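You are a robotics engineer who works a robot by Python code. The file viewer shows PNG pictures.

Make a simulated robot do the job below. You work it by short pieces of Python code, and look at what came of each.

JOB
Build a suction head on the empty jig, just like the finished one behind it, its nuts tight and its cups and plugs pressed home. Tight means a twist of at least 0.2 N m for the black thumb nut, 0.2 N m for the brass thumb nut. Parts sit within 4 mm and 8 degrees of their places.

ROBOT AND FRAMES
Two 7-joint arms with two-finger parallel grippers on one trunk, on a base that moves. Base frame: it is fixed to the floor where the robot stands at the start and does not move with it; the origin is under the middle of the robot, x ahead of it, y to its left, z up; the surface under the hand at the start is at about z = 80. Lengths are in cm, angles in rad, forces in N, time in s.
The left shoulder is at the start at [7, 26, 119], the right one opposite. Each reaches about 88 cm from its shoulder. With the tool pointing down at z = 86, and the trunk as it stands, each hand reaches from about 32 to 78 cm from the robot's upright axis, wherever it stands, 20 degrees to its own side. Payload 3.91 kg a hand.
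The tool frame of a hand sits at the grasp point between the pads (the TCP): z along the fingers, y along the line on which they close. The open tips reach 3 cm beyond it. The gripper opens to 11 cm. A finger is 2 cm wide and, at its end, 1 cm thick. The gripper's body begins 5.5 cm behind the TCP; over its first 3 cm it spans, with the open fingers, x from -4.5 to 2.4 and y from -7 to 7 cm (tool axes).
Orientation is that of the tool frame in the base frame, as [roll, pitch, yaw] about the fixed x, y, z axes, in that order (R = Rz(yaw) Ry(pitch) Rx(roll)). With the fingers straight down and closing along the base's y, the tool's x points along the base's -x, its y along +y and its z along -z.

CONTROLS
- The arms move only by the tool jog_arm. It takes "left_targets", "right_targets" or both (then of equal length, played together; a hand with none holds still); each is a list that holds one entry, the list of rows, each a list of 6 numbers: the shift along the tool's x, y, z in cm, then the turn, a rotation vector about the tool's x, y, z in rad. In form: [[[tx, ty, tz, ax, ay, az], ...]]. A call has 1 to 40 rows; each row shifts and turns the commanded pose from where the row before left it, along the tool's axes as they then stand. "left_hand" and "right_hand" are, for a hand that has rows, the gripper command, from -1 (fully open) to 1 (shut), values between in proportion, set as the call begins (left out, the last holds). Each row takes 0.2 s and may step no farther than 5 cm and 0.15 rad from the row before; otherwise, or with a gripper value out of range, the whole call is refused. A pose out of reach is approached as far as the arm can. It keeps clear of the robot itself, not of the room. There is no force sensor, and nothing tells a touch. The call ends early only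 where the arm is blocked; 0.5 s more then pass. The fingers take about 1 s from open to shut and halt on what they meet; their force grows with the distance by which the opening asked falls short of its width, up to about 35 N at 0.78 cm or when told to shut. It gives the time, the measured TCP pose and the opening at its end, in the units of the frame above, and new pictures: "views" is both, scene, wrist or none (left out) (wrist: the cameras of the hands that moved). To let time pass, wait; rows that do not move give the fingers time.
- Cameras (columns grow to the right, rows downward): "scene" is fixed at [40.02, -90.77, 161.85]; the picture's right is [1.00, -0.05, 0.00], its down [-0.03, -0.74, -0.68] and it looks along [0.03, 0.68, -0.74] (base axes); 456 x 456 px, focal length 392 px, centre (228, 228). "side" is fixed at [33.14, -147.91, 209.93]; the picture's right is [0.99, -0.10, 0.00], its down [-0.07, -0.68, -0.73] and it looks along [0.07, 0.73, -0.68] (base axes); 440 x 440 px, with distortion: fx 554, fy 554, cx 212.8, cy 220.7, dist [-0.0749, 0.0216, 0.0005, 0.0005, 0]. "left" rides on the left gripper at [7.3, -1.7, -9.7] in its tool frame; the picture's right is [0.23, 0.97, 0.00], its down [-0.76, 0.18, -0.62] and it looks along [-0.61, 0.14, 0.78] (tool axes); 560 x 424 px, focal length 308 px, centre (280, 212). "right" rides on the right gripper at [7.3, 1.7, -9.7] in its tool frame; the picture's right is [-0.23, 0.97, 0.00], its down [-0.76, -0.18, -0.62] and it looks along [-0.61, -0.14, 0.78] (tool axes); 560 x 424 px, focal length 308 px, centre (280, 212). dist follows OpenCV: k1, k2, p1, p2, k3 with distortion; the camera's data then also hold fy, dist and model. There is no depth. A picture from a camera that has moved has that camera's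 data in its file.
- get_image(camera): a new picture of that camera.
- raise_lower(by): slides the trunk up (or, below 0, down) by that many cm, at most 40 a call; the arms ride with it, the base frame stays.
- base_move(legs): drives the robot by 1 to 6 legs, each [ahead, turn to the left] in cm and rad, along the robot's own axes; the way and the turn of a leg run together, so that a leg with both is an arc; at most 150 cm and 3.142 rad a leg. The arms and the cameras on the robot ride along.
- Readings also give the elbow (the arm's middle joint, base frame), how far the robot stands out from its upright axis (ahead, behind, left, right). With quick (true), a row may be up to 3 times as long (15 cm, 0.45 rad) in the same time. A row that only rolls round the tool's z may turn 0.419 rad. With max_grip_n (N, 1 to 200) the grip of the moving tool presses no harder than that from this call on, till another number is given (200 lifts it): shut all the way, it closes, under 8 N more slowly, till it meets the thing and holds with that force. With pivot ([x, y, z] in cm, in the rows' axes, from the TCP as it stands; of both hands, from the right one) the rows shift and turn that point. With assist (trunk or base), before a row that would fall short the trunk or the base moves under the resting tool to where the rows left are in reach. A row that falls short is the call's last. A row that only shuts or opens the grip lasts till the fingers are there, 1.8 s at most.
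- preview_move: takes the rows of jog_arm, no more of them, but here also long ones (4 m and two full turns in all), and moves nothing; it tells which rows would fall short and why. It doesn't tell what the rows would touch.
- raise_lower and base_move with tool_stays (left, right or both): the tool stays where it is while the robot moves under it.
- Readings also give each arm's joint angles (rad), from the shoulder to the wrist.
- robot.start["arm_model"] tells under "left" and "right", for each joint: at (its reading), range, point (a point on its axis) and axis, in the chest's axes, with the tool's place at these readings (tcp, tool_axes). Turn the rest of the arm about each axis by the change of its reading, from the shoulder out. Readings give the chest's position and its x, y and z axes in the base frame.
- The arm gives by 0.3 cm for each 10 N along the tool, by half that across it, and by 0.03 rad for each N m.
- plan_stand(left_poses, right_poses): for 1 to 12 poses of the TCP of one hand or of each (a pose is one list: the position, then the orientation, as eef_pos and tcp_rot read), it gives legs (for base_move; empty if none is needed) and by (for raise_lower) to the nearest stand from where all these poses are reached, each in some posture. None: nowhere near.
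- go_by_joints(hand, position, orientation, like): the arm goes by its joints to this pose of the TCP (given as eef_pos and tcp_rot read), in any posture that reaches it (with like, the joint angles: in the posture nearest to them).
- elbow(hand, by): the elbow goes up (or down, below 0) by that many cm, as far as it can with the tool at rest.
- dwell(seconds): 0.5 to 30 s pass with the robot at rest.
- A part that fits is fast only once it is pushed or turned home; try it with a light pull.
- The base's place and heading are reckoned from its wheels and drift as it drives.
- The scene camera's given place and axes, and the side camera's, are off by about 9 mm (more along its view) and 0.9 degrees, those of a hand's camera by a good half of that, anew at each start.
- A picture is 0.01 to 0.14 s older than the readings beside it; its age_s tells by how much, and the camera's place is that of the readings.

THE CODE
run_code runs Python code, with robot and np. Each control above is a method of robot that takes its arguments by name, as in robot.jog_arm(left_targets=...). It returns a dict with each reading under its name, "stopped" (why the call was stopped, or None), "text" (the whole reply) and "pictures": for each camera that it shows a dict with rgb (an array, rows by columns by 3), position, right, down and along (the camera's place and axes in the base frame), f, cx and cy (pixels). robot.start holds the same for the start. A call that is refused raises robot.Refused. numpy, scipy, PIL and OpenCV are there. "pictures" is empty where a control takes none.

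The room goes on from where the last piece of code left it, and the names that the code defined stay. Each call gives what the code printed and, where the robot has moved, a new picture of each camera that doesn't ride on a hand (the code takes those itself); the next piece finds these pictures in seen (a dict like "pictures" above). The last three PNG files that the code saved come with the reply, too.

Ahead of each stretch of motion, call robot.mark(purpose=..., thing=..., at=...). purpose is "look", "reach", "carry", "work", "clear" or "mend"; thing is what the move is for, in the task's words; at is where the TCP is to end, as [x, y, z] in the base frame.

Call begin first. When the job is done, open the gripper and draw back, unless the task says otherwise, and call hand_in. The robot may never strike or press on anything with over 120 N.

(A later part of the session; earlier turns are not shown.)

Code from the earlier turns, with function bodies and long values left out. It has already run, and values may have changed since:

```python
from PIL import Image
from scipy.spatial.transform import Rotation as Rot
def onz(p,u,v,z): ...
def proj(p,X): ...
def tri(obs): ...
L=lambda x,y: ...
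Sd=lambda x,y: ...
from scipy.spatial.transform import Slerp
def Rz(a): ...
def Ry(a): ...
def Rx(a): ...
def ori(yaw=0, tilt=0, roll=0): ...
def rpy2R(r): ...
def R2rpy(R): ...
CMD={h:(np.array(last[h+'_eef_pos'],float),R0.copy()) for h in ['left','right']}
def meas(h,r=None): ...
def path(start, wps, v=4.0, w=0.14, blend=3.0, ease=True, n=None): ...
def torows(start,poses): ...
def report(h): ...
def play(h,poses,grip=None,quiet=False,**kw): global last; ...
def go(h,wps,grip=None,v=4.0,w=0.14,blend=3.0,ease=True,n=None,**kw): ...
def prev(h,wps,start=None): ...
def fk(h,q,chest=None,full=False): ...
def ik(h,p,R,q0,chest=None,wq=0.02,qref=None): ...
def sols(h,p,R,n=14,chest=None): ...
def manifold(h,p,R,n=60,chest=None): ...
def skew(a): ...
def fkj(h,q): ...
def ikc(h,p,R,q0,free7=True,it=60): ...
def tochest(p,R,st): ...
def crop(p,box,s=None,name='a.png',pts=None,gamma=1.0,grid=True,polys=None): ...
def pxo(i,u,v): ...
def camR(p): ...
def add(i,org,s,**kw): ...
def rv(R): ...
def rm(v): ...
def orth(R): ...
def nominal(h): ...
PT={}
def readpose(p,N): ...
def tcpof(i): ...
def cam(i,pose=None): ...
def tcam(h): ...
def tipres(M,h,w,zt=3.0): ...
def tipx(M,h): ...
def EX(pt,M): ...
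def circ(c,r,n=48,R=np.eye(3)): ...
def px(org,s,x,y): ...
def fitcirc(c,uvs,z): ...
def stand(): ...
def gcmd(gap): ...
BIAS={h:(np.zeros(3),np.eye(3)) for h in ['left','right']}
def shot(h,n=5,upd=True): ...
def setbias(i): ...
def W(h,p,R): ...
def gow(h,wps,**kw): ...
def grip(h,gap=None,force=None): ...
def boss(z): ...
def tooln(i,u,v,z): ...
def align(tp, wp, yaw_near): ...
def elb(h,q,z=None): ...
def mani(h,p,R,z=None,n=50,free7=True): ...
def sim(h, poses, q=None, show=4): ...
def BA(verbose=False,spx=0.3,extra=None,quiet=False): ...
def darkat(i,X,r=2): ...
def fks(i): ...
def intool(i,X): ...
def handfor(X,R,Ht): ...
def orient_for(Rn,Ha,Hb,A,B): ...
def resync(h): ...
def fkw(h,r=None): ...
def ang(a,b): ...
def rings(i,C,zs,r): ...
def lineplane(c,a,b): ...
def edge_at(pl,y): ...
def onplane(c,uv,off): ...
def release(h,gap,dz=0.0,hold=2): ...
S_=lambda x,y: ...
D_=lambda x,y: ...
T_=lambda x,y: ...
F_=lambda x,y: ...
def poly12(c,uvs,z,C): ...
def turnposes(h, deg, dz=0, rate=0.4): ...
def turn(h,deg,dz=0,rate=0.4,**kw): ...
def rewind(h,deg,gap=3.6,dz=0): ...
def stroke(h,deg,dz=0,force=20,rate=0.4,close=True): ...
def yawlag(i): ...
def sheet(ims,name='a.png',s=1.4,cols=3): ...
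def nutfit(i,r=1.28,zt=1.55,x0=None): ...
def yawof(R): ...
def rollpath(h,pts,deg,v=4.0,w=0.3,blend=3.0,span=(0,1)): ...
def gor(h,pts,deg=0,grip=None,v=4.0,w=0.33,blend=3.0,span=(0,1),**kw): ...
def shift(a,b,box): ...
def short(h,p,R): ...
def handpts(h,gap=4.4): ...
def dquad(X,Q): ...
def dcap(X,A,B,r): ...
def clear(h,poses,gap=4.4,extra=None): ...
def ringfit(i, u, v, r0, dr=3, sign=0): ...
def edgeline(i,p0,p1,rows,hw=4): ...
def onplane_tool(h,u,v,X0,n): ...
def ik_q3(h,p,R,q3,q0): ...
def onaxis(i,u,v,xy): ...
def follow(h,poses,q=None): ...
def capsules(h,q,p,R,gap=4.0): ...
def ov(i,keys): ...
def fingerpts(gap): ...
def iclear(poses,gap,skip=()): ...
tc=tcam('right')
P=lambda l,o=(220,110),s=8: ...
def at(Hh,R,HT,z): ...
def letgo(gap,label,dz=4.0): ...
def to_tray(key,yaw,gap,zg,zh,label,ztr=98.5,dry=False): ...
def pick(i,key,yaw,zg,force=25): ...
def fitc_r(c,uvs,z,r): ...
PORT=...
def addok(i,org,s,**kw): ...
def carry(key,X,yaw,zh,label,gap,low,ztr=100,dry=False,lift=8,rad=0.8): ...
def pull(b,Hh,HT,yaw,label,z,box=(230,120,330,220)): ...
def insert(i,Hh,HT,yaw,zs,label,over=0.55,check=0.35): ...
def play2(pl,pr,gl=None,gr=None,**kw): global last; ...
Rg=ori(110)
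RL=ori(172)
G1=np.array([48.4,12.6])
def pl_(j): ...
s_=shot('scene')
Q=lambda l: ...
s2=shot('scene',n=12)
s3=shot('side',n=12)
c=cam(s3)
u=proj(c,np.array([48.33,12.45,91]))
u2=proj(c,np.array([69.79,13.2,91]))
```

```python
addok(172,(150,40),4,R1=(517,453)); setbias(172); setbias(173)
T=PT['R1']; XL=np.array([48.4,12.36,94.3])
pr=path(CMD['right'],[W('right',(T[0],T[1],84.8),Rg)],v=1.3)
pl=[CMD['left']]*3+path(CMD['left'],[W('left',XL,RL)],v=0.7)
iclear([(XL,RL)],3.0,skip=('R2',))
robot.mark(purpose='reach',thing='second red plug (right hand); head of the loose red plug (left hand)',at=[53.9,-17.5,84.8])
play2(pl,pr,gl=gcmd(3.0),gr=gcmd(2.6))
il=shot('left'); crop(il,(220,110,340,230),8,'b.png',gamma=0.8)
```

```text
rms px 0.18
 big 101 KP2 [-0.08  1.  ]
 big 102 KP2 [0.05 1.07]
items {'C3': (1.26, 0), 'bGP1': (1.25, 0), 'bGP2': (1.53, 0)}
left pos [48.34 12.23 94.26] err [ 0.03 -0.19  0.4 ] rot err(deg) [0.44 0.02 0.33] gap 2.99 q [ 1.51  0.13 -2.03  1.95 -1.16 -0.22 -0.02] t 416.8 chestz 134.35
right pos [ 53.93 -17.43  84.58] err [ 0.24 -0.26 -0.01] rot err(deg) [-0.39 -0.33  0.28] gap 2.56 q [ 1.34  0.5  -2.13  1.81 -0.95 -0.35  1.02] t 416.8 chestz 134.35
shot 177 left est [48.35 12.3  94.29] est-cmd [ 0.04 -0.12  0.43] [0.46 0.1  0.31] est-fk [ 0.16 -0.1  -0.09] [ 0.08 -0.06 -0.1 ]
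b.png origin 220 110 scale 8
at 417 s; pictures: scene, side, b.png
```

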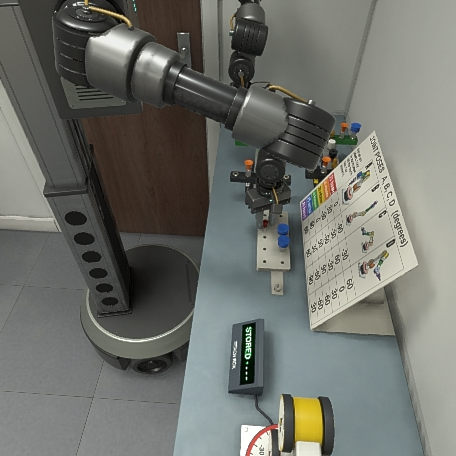

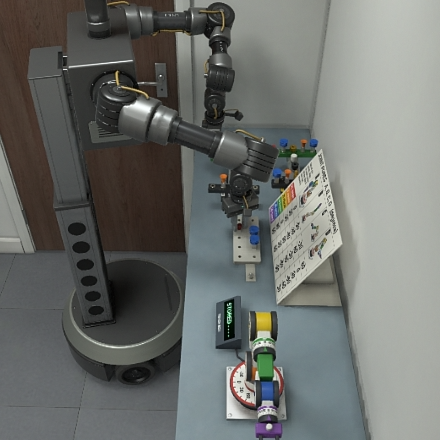

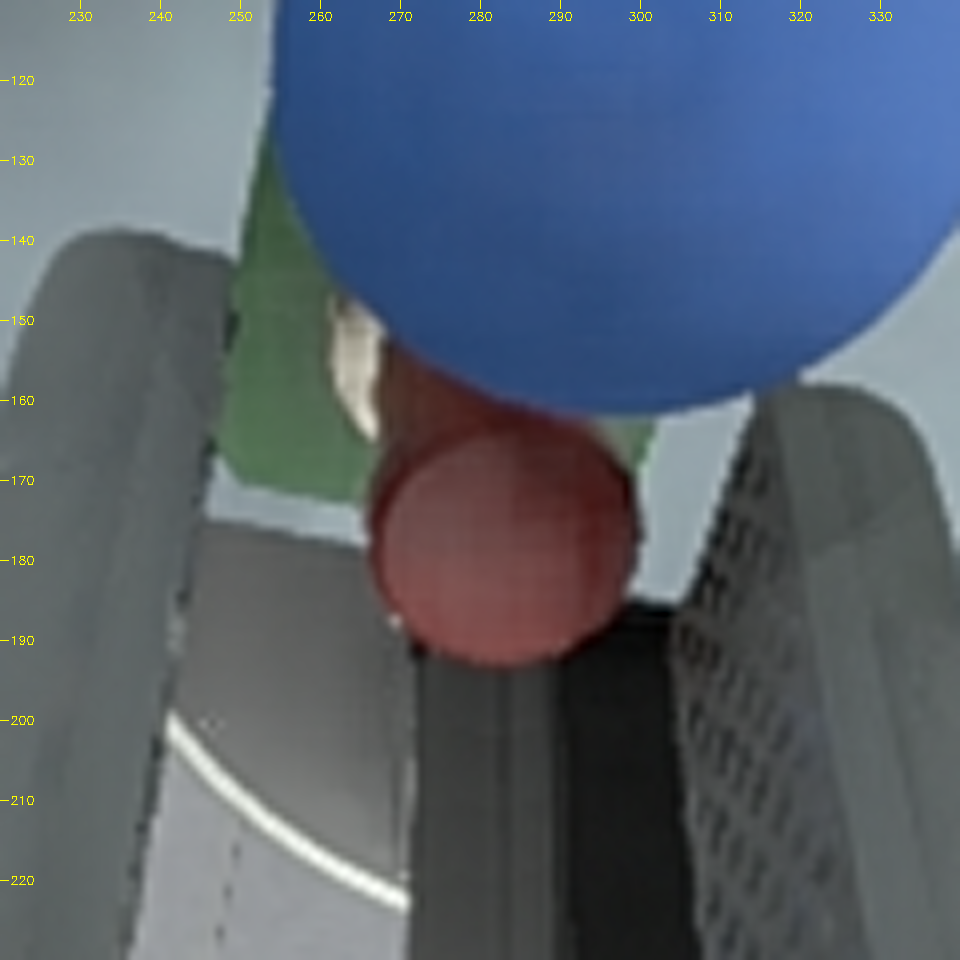

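```python
c=cam(177); pts=P([(503,668),(369,540),(638,545),(510,424),(405,632),(600,632),(410,462),(605,460)])
for z in (91.8,92.2,92.6): print(z,fitcirc(c,pts,z))
print(tri([(cam(173),286.5,156.5),(cam(171),317.8,185.4),(cam(177),283,178.3)]))
print('ring',fitc_r(c,P([(329,345),(345,400),(375,440)]),89.95,0.873))
print('cup',fitcirc(c,P([(272,60),(300,230),(420,355),(620,414),(800,370),(940,250)]),94.22))
print(tcpof(177)[0],(proj(c,PT['J2'])))
crop(177,(150,20,410,280),4,'a.png')
```

```text
91.8 (array([48.04, 12.05, 91.8 ]), np.float64(0.8288925023744096), np.float64(0.03573366247420029))
92.2 (array([48.29, 12.08, 92.2 ]), np.float64(0.8022329116412726), np.float64(0.03458436408551113))
92.6 (array([48.55, 12.1 , 92.6 ]), np.float64(0.7755733209098468), np.float64(0.03343506569825372))
(array([48.54, 12.12, 92.62]), [0.06, 0.1, 0.04])
ring (array([48.35, 12.33, 89.95]), np.float64(0.012))
cup (array([51.88, 11.93, 94.22]), np.float64(1.5370697047410056), np.float64(0.024934607224513572))
[48.35 12.3  94.29] [348.66  62.1 ]
a.png origin 150 20 scale 4
at 417 s; pictures: a.png
```

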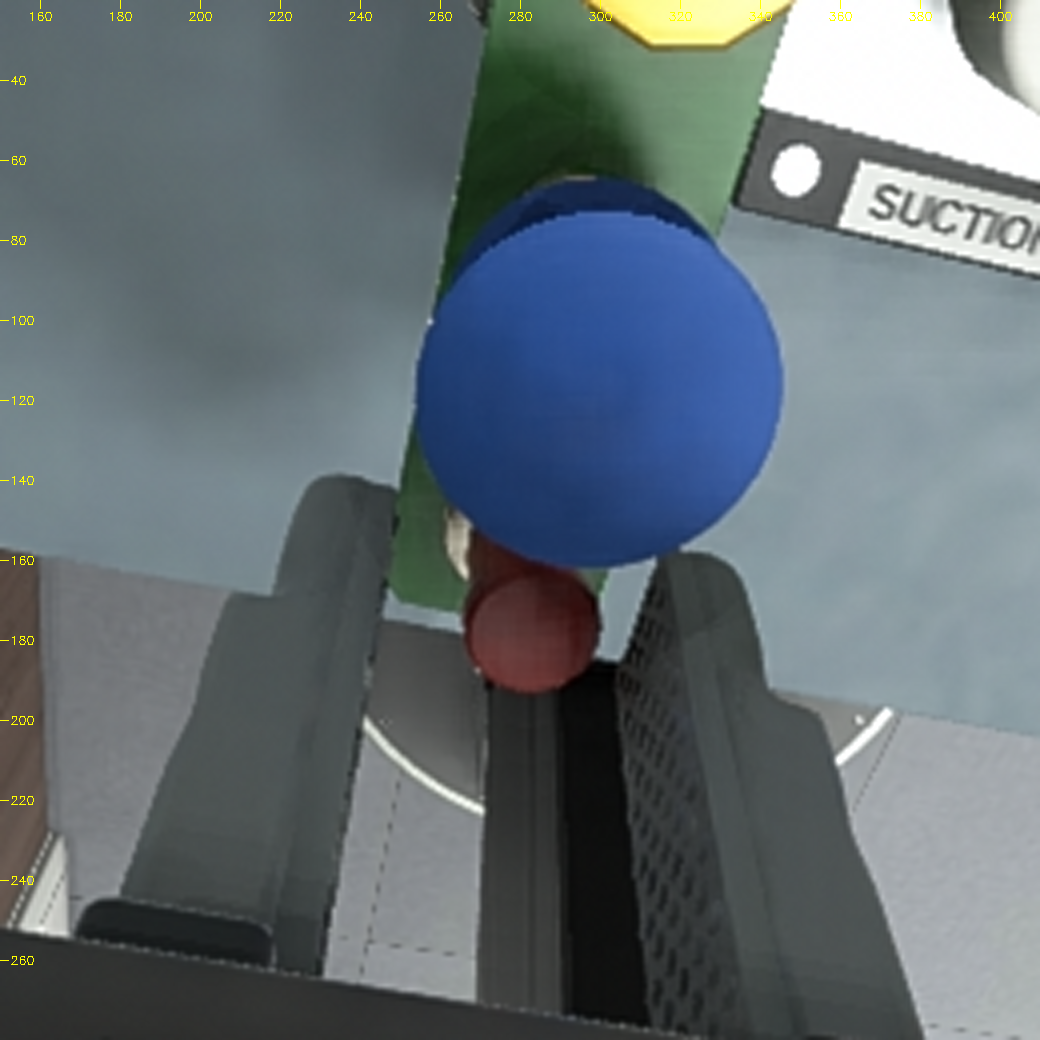

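```python
play2([CMD['left']],[CMD['right']],gl=1.0,gr=1.0,max_grip_n=28)
j=shot('right'); HR=intool(j,PT['R1']); zshR=tcpof(j)[0][2]-81.2; print(HR,zshR)
il=shot('left'); crop(il,(220,110,340,230),8,'b.png',gamma=0.8); crop(j,(220,110,340,230),8,'g.png',polys=ov(j,['R1']))
carry('R1',PORT['KP3'],150,95.8,'second red plug to the black bar',1.5,4.45,ztr=98.5,dry=True,lift=10)
```

```text
left pos [48.33 12.24 94.31] err [ 0.02 -0.18  0.45] rot err(deg) [0.04 0.14 0.33] gap 1.44 q [ 1.51  0.13 -2.02  1.95 -1.16 -0.22 -0.03] t 418.0 chestz 134.36
right pos [ 53.81 -17.36  84.73] err [ 0.12 -0.19  0.14] rot err(deg) [-0.06 -0.22  0.28] gap 1.45 q [ 1.34  0.51 -2.13  1.81 -0.94 -0.35  1.01] t 418.0 chestz 134.36
shot 178 right est [ 53.88 -17.44  84.8 ] est-cmd [ 0.18 -0.27  0.21] [-0.02 -0.18  0.17] est-fk [0.1  0.04 0.06] [-0.06  0.    0.03]
[0.08 0.02 1.75] 3.600520557238383
shot 179 left est [48.28 12.31 94.33] est-cmd [-0.03 -0.11  0.47] [0.03 0.06 0.4 ] est-fk [ 0.12 -0.04 -0.14] [ 0.06 -0.13  0.19]
b.png origin 220 110 scale 8
g.png origin 220 110 scale 8
{}
items {'NB': (1.42, 29)}
0 [ 53.69 -17.17  85.09] q [ 1.34  0.5  -2.13  1.82 -0.95 -0.34  1.03] elbow [ 54.21 -36.73 125.  ] m 0.44 j3 e 0.00
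12 [56.62 -6.24 95.7 ] q [ 1.58  0.25 -2.06  1.83 -1.1  -0.11  0.61] elbow [ 57.39 -26.94 133.22] m 0.37 j5 e 0.00
elbow y range -37.75470730716279 -26.937308869840372
held part {'bKP3': 1.2}
at 418 s; pictures: scene, side, b.png, g.png
```

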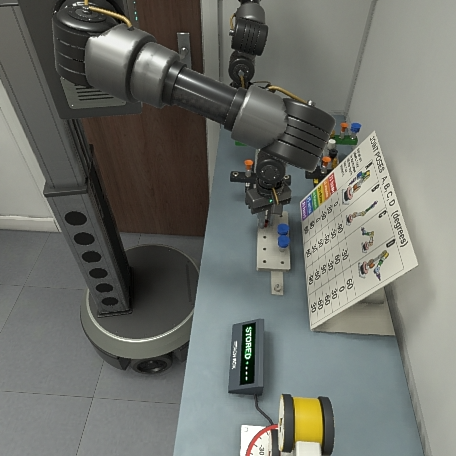

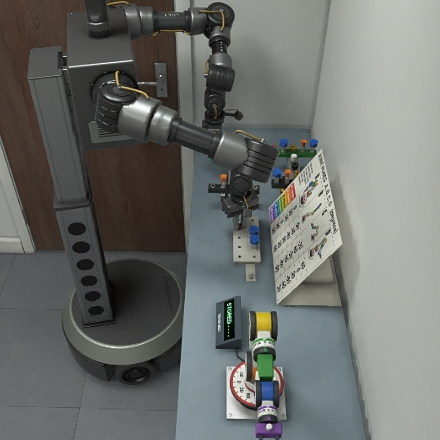

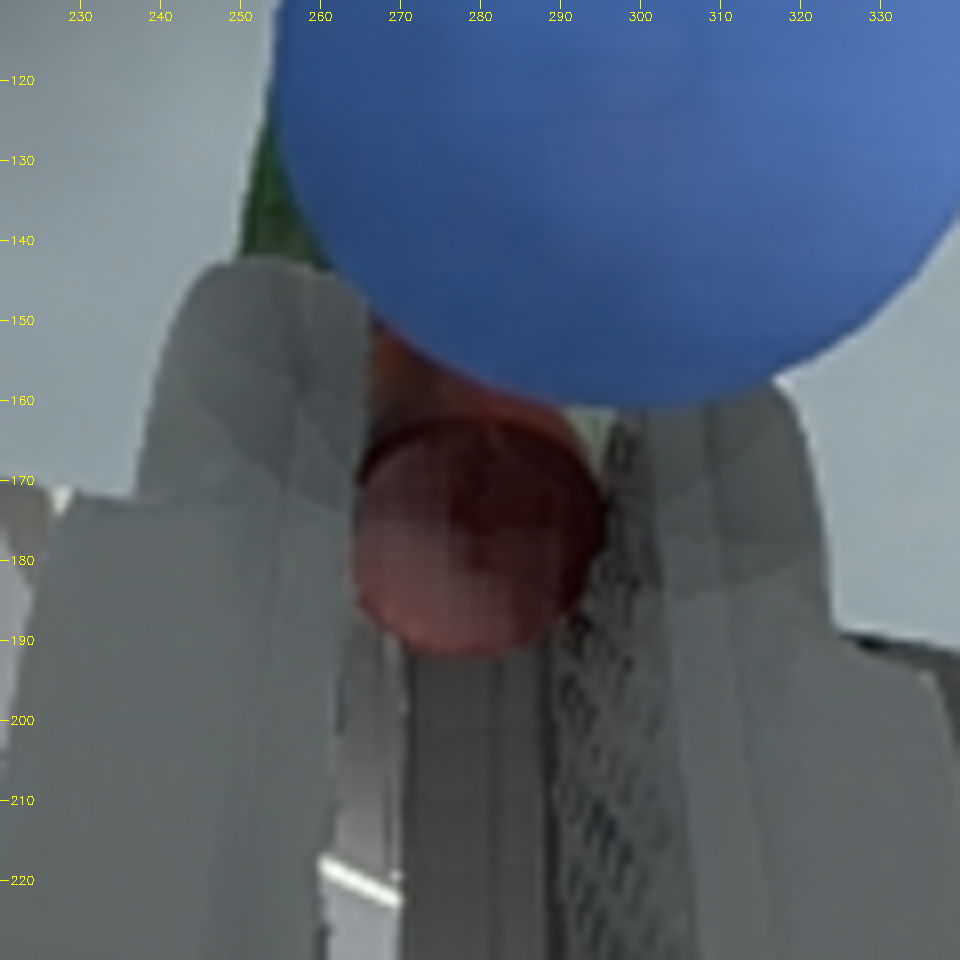

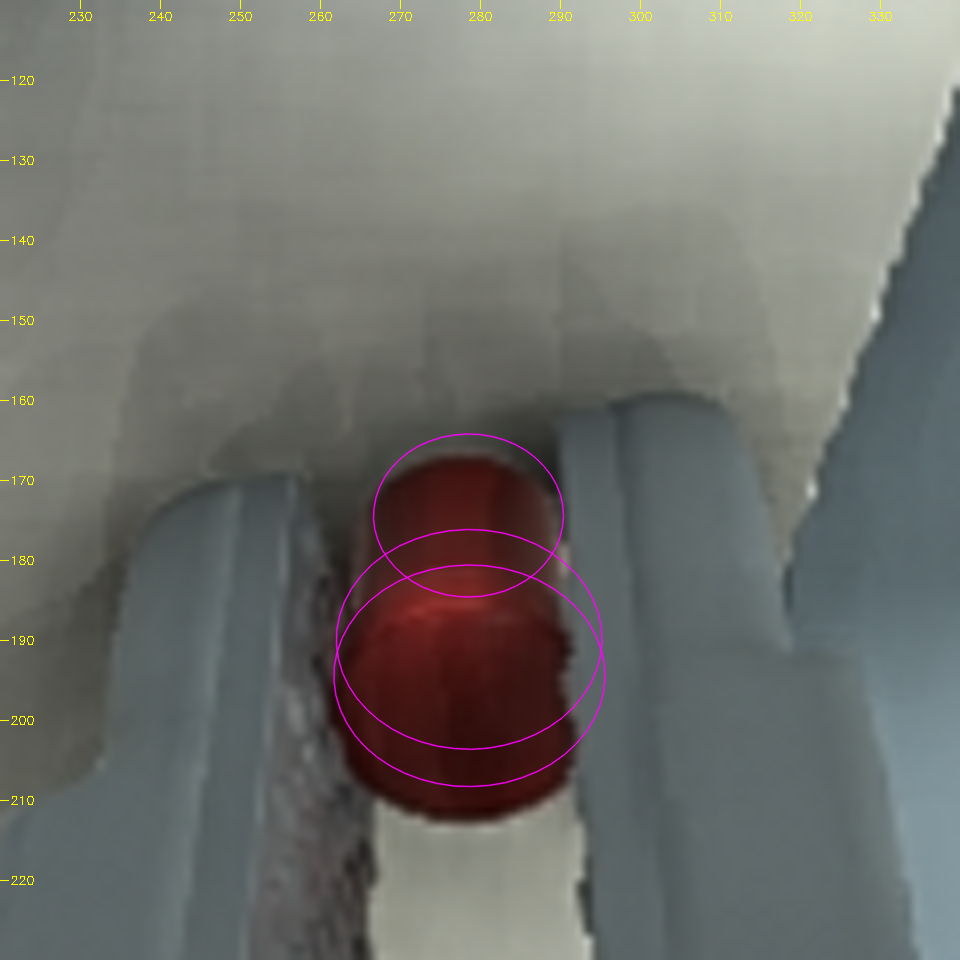

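```python
HL=fitcirc(tcam('left'),P([(475,657),(352,540),(607,530),(480,418),(390,625),(565,622)]),1.7)[0]; print(HL)
setbias(179); G1=np.array([48.35,12.37,0])
def atL(z,G=None):
    X=handfor(G1 if G is None else G,RL,HL); X[2]=z; return (X,RL)
def carry_path(X,yaw,zh,ztr,lift):
    p,R=CMD['right']; Rp=ori(yaw)
    BIAS['right']=(np.array([0.08,-0.1,0.1]),np.eye(3))
    ps=[(p+[0,0,0.5],R),(p+[0,0,1.5],R),(p+[0,0,3.2],R)]
    d=np.array([X[0]-p[0],X[1]-p[1],0]); L=np.linalg.norm(d); d/=L
    ztr=max(ztr,zh+2.5)
    wps=[(p+[0,0,lift],R),(np.array([p[0],p[1],ztr])+d*min(L*0.3,5),Slerp([0,1],Rot.from_matrix([R,Rp]))(0.3).as_matrix()),W('right',(X[0],X[1],ztr),Rp),W('right',(X[0],X[1],zh),Rp)]
    return ps+path(ps[-1],wps,v=3.6,w=0.147)
pr=carry_path(PORT['KP3'],150,95.8,98.5,10)
pl=path(CMD['left'],[W('left',*atL(93.6))],v=0.2)
robot.mark(purpose='carry',thing='second red plug to the black bar (right hand); loose red plug down into its port (left hand)',at=[56.7,-6.3,95.8])
play2(pl,pr)
i=shot('right'); crop(i,(150,20,410,280),4,'a.png'); crop(i,(220,110,340,230),8,'b.png')
il=shot('left'); crop(il,(220,110,340,230),8,'c.png',gamma=0.8)
c=cam(i); print({k:((proj(c,PT[k])-[150,20])*4).round(0) for k in ('J1','J2','J3','J4')})
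```

```text
[0.23 0.02 1.7 ]
left pos [48.12 12.59 93.82] err [-0.03  0.06  0.69] rot err(deg) [0.42 0.12 0.32] gap 1.44 q [ 1.49  0.13 -2.04  1.93 -1.16 -0.23 -0.05] t 421.0 chestz 134.71
right pos [56.73 -6.45 95.74] err [ 0.11 -0.21  0.04] rot err(deg) [-0.39 -0.04  0.03] gap 1.45 q [ 1.57  0.25 -2.06  1.82 -1.1  -0.11  0.61] t 421.0 chestz 134.71
shot 180 right est [56.8  -6.46 95.76] est-cmd [ 0.18 -0.22  0.06] [-0.4  -0.05  0.03] est-fk [ 0.14 -0.05 -0.04] [-0.   -0.06 -0.13]
a.png origin 150 20 scale 4
b.png origin 220 110 scale 8
shot 181 left est [48.11 12.6  93.82] est-cmd [-0.04  0.06  0.69] [0.42 0.14 0.28] est-fk [ 0.1  -0.02  0.01] [-0.07 -0.02 -0.06]
c.png origin 220 110 scale 8
{'J1': array([540., 679.]), 'J2': array([261., 854.]), 'J3': array([337., 452.]), 'J4': array([ 48., 675.])}
at 421 s; pictures: scene, side, a.png, b.png, c.png
```

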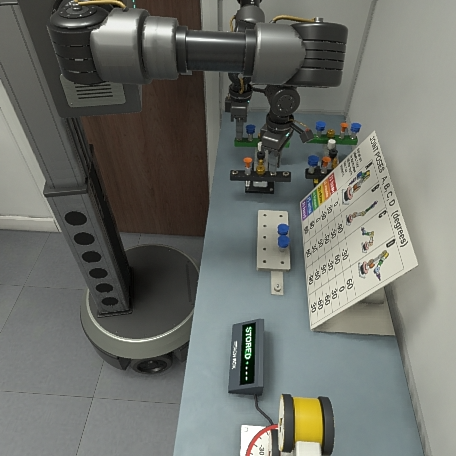

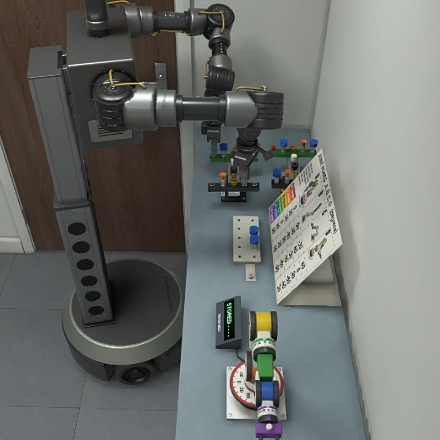

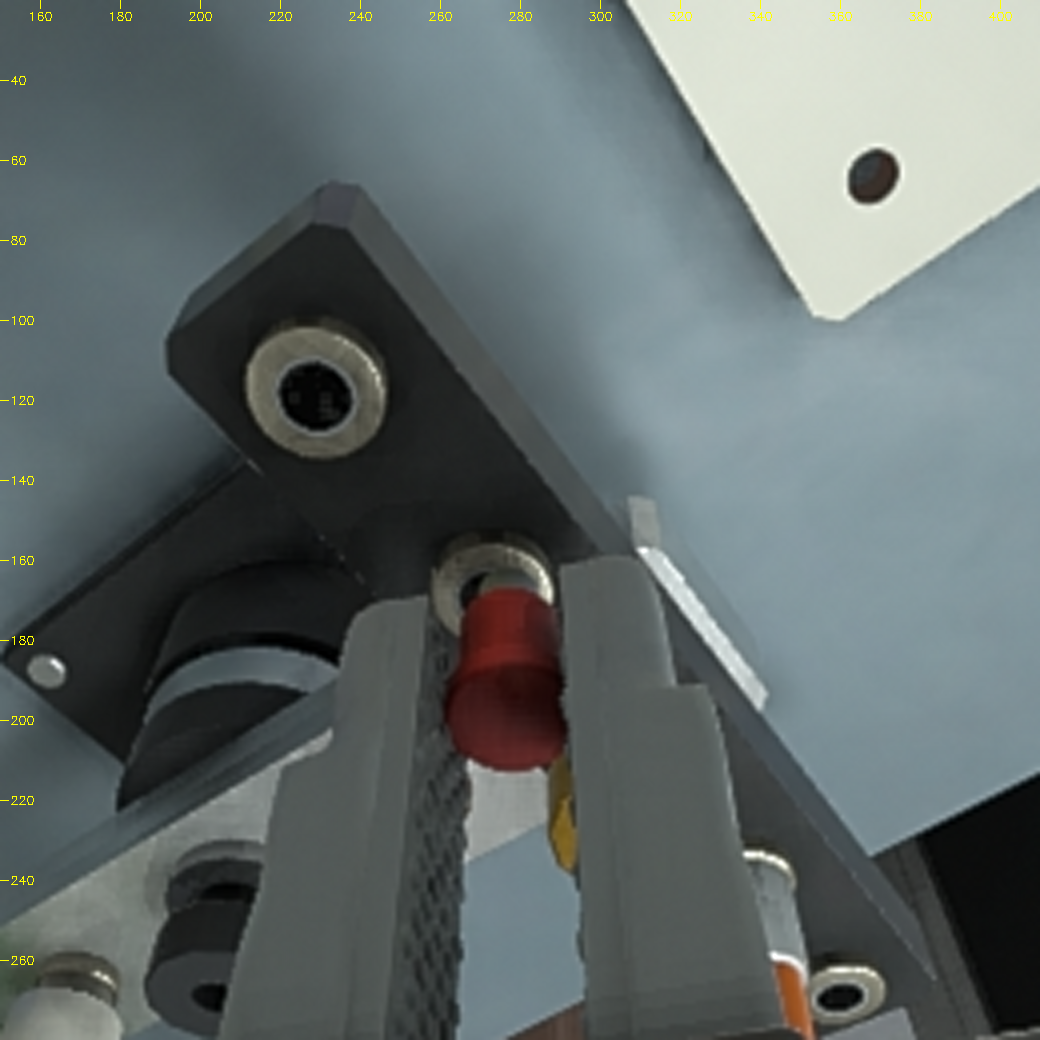

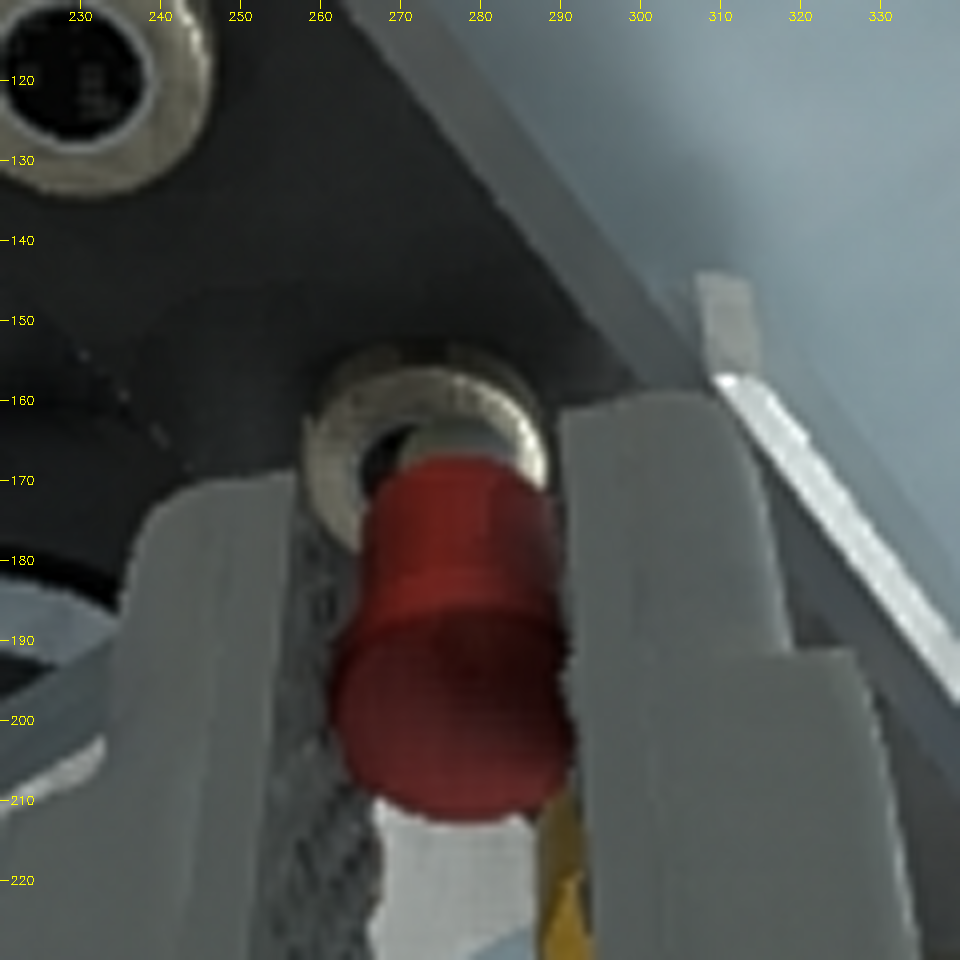

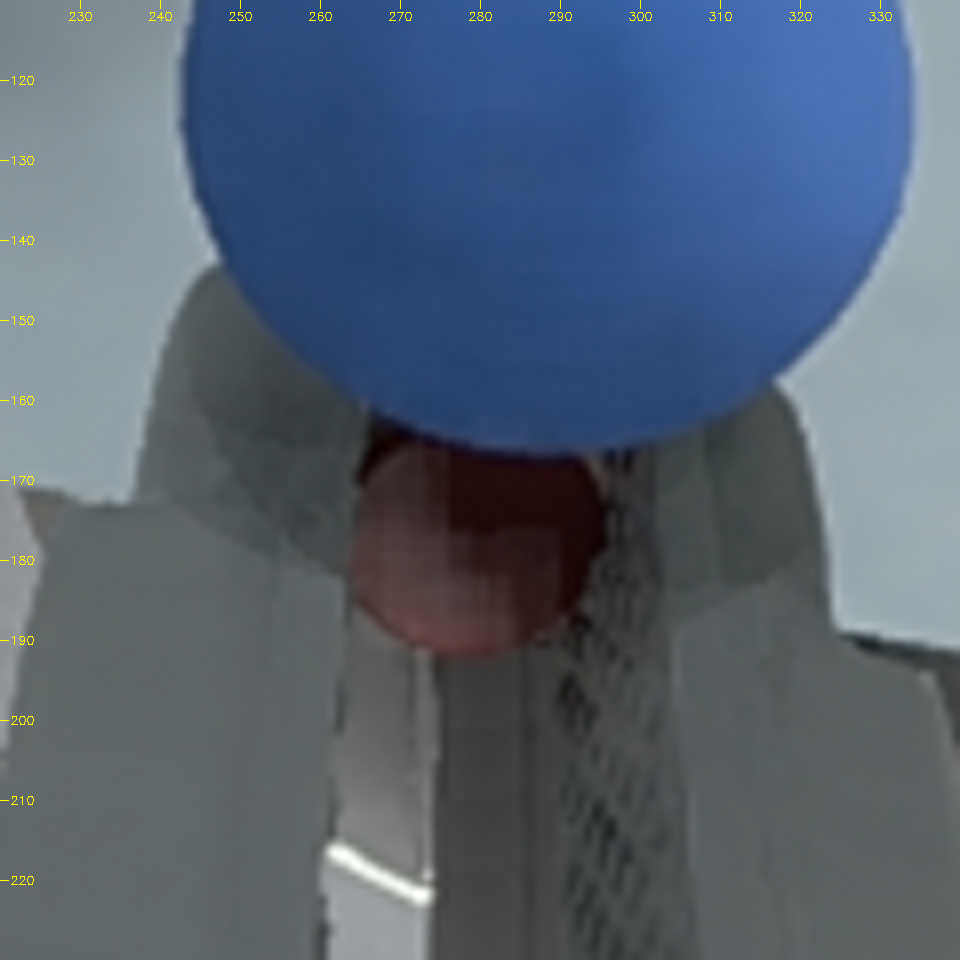

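```python
robot.mark(purpose='mend',thing='ease off the stuck red plug so the stack sits level',at=[48.2,12.4,94.3])
gow('left',[atL(94.35)],v=0.3)
il=shot('left'); crop(il,(220,110,340,230),8,'c.png',gamma=0.8)
i=shot('right'); crop(i,(150,20,410,280),4,'a.png'); crop(i,(220,110,340,230),8,'b.png')
```

```text
left pos [48.21 12.36 94.48] err [ 0.06 -0.17  0.6 ] rot err(deg) [-0.08 -0.1   0.2 ] gap 1.44 q [ 1.5   0.13 -2.03  1.95 -1.16 -0.23 -0.04] t 422.2 chestz 134.6
shot 182 left est [48.12 12.36 94.45] est-cmd [-0.03 -0.17  0.57] [-0.1  -0.1   0.27] est-fk [0.04 0.01 0.07] [0.09 0.12 0.07]
c.png origin 220 110 scale 8
shot 183 right est [56.89 -6.52 95.77] est-cmd [ 0.27 -0.28  0.07] [-0.38 -0.05  0.01] est-fk [ 0.23 -0.11  0.04] [ 0.01 -0.02 -0.14]
a.png origin 150 20 scale 4
b.png origin 220 110 scale 8
at 422 s; pictures: scene, side, c.png, a.png, b.png
```

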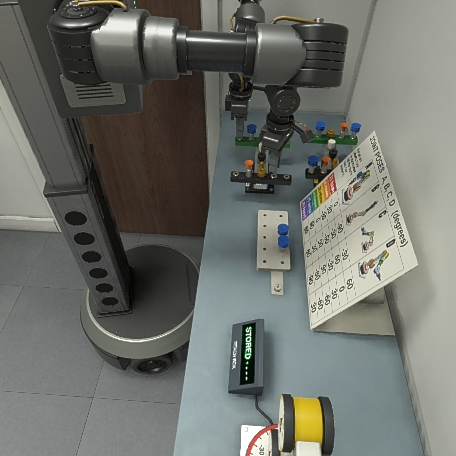

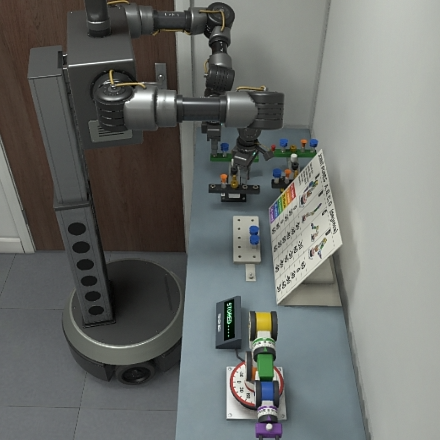

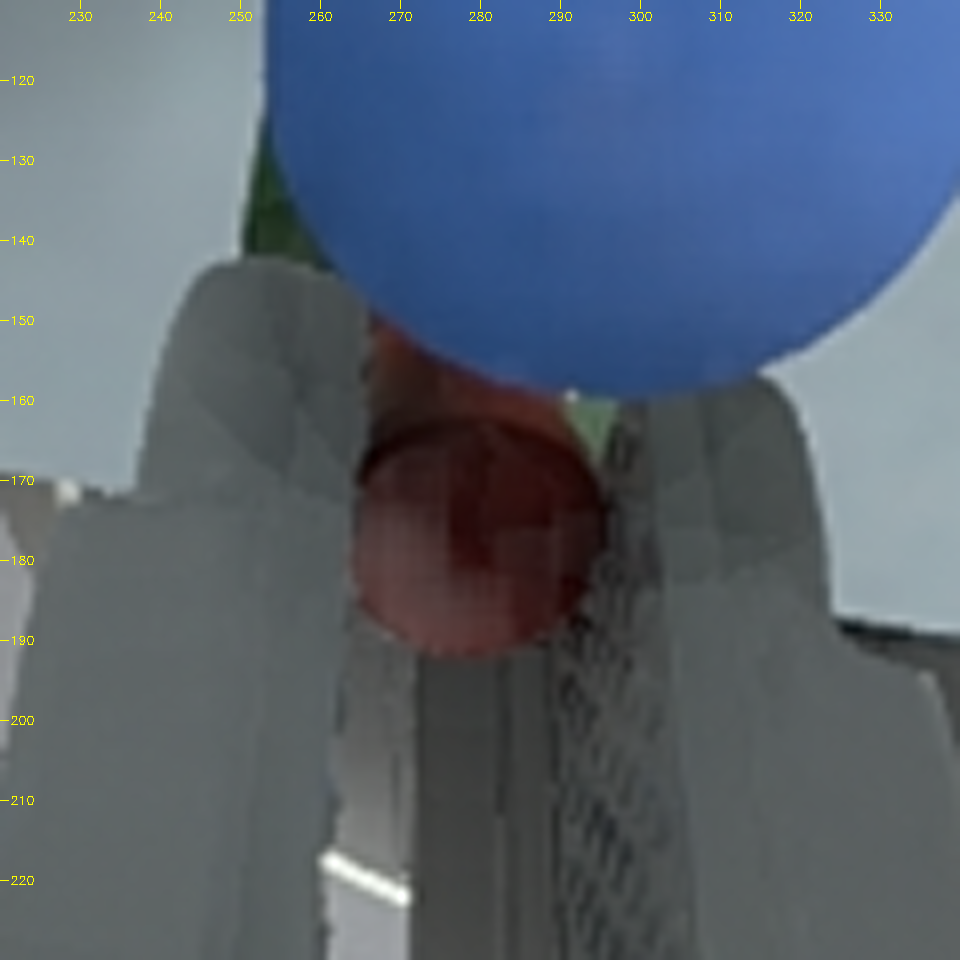

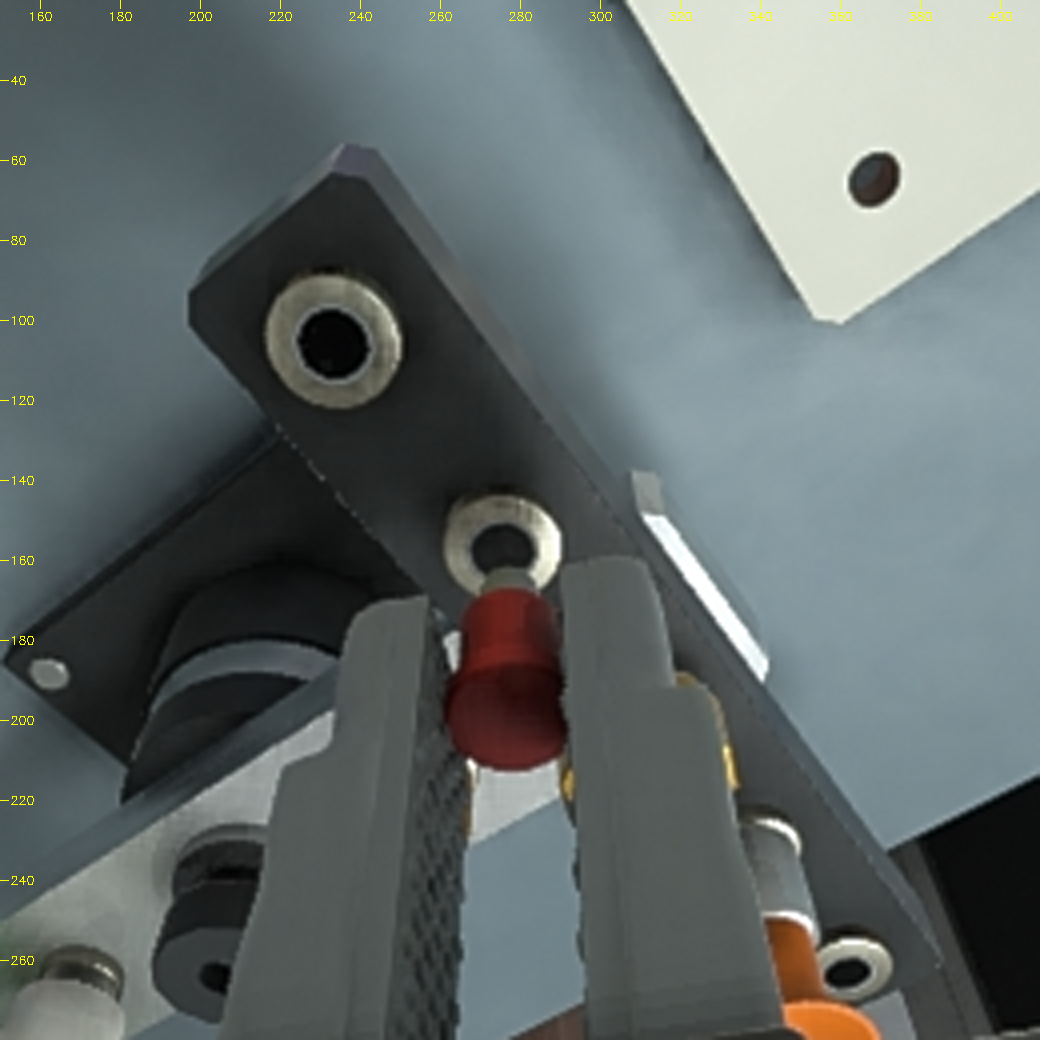

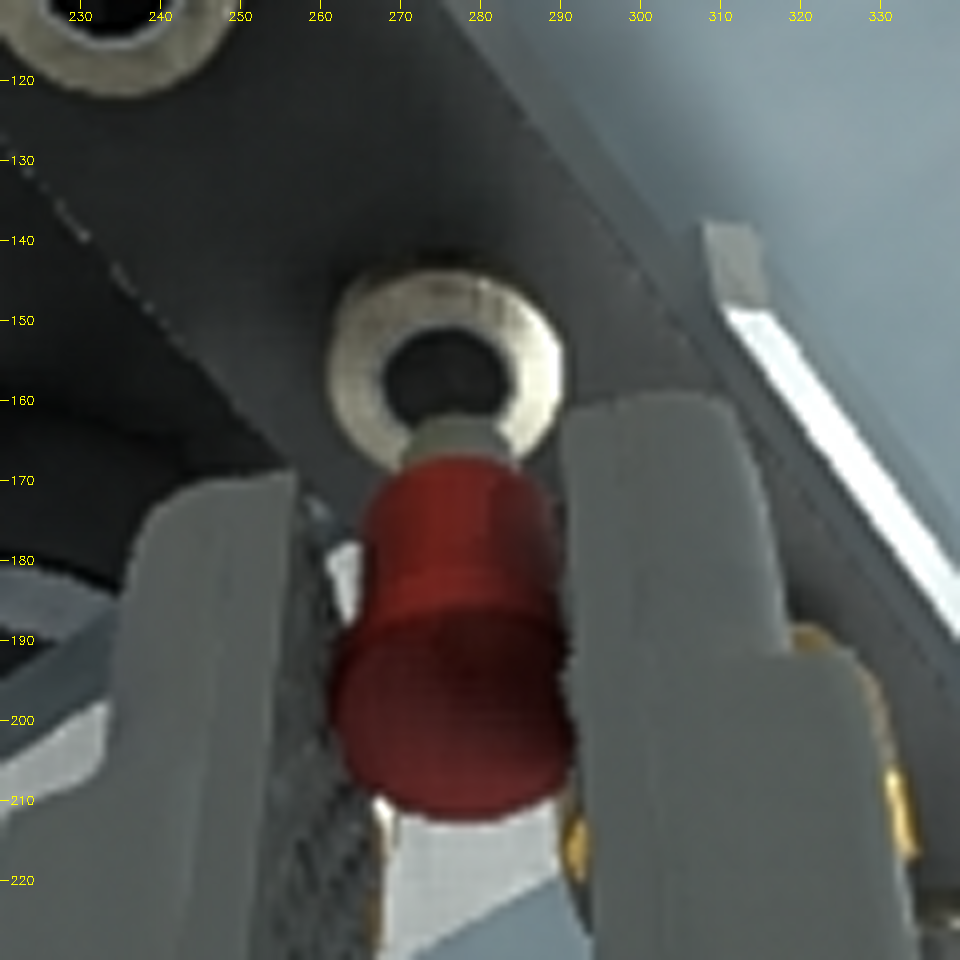

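```python
addok(183,(150,20),4,J4=(50,673))
c=cam(183); t,Rr=tcpof(183); print(t)
base=fitc_r(tc,P([(459,454),(408,469),(510,469),(371,512),(549,512)]),zshR,0.6); print('base',base)
stem=fitc_r(tc,P([(457,414),(421,424),(494,424),(400,455),(516,455)]),zshR+1.0,0.4); print('stem',stem)
hole=fitc_r(c,P([(446,327),(385,381),(510,381),(403,343),(491,343)]),90.03,0.435); print('hole',hole)
print('ring',fitcirc(c,P([(446,267),(328,375),(564,375),(362,298),(530,298),(370,455),(530,452)]),89.95))
print('KP4',fitcirc(c,[px((150,20),4,*a) for a in [(334,272),(265,340),(403,342),(338,409)]],89.95),'KP1',onz(c,*px((150,20),4,848,971),90.03))
Hh=hole[0]; HT=np.r_[(base[0][:2]+stem[0][:2])/2,zshR+1]; zs=90.03+zshR
assert np.abs(Hh[:2]-PORT['KP3']).max()<0.3 and np.abs(HT[:2]).max()<0.3
a,b=insert(183,Hh,HT,150,zs,'second red plug',over=None,check=0.15)
```

```text
rms px 0.18
 big 101 KP2 [-0.08  1.  ]
 big 102 KP2 [0.04 1.07]
[56.84 -6.48 95.81]
base (array([-0.06, -0.05,  3.6 ]), np.float64(0.011))
stem (array([-0.12, -0.08,  4.6 ]), np.float64(0.004))
hole (array([56.84, -6.32, 90.03]), np.float64(0.008))
ring (array([56.84, -6.32, 89.95]), np.float64(0.8435106943929636), np.float64(0.010237331425347773))
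KP4 (array([60.44, -6.76, 89.95]), np.float64(0.8728496373792688), np.float64(0.001680552237580013)) KP1 [46.15 -5.01 90.03]
right pos [56.87 -6.3  94.  ] err [ 0.21 -0.12  0.33] rot err(deg) [-0.12 -0.04  0.17] gap 1.45 q [ 1.53  0.25 -2.07  1.78 -1.08 -0.14  0.57] t 424.4 chestz 134.77
shot 184 right est [56.88 -6.32 94.03] est-cmd [ 0.22 -0.13  0.37] [-0.14 -0.03  0.11] est-fk [ 0.16  0.02 -0.01] [ 0.   -0.   -0.02]
entry error 0.25
a.png origin 180 60 scale 5
at 424 s; pictures: scene, side, a.png
```

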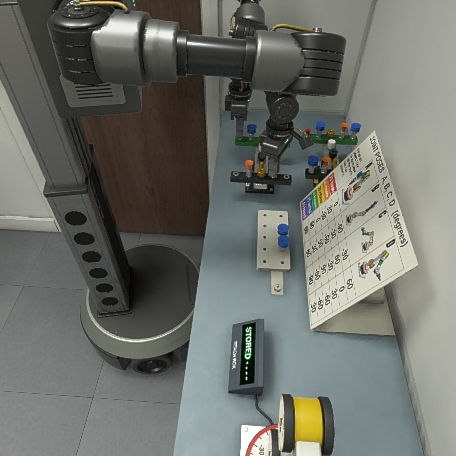

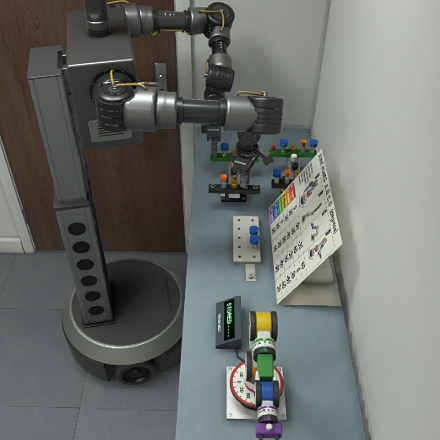

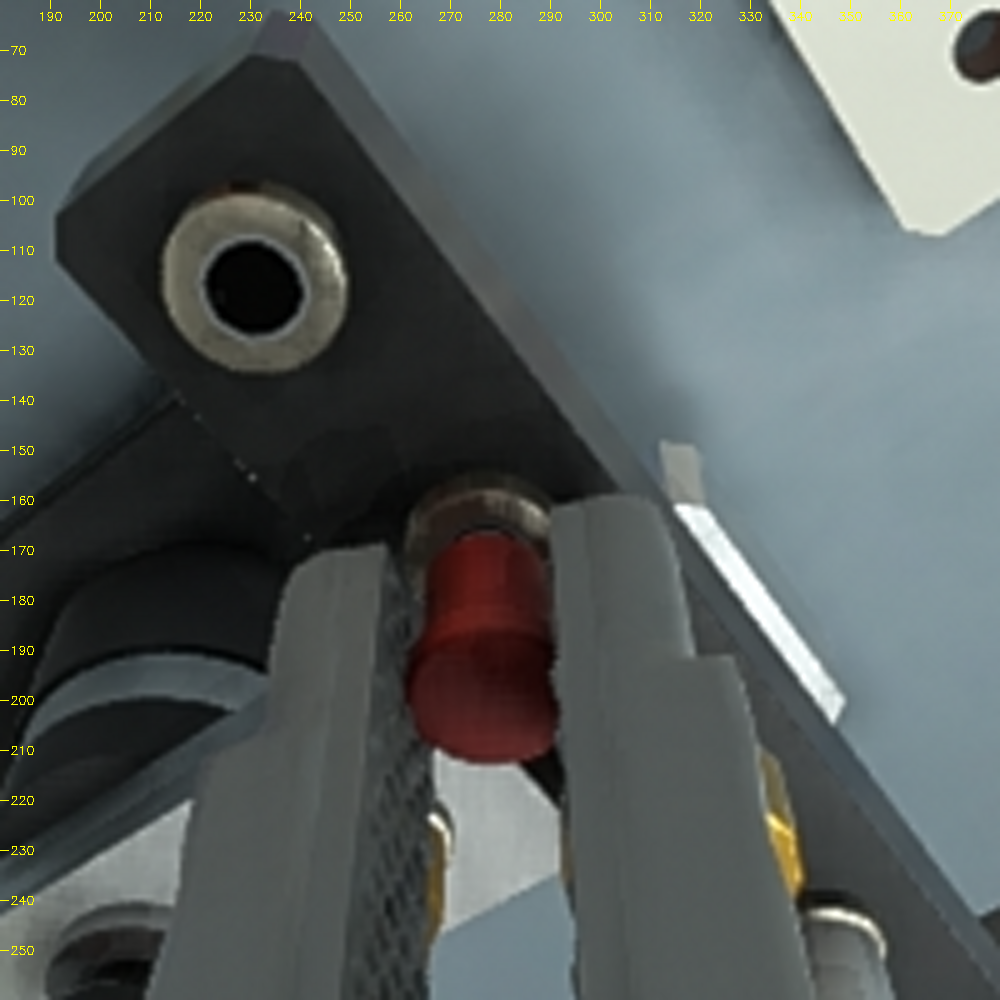

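```python
def press2(zl,zr,v=0.2,yaw=150):
    pl=path(CMD['left'],[W('left',*atL(zl))],v=v); pr=path(CMD['right'],[W('right',*at(Hh,ori(yaw),HT,zr))],v=v)
    n=max(len(pl),len(pr)); pl=path(CMD['left'],[W('left',*atL(zl))],v=v,n=n); pr=path(CMD['right'],[W('right',*at(Hh,ori(yaw),HT,zr))],v=v,n=n)
    play2(pl,pr); il=shot('left'); i=shot('right'); return il,i
setbias(182)
robot.mark(purpose='work',thing='press both red plugs home, on opposite corners',at=[56.8,-6.3,93.6])
il,i=press2(93.85,93.35)
Image.fromarray(np.hstack([crop(il,(230,120,330,220),5,None,gamma=0.8),crop(i,(230,120,330,220),5,None,gamma=0.8)])).save('a.png')
crop(i,(150,20,410,280),4,'b.png')
```

```text
left pos [48.22 12.4  94.29] err [ 0.07 -0.2   1.01] rot err(deg) [-0.19 -0.08  0.08] gap 1.44 q [ 1.5   0.13 -2.03  1.94 -1.15 -0.23 -0.05] t 425.8 chestz 134.72
right pos [56.76 -6.38 93.63] err [ 0.1  -0.2   0.39] rot err(deg) [-0.19 -0.27  0.06] gap 1.45 q [ 1.53  0.24 -2.07  1.78 -1.07 -0.14  0.57] t 425.8 chestz 134.72
shot 185 left est [48.16 12.39 94.26] est-cmd [ 0.01 -0.2   0.98] [-0.14 -0.07  0.1 ] est-fk [-0.02 -0.04 -0.01] [ 0.02  0.03 -0.03]
shot 186 right est [56.82 -6.43 93.62] est-cmd [ 0.16 -0.25  0.38] [-0.14 -0.28  0.13] est-fk [ 0.05 -0.16 -0.04] [-0.04 -0.09  0.09]
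b.png origin 150 20 scale 4
at 426 s; pictures: scene, side, a.png, b.png
```

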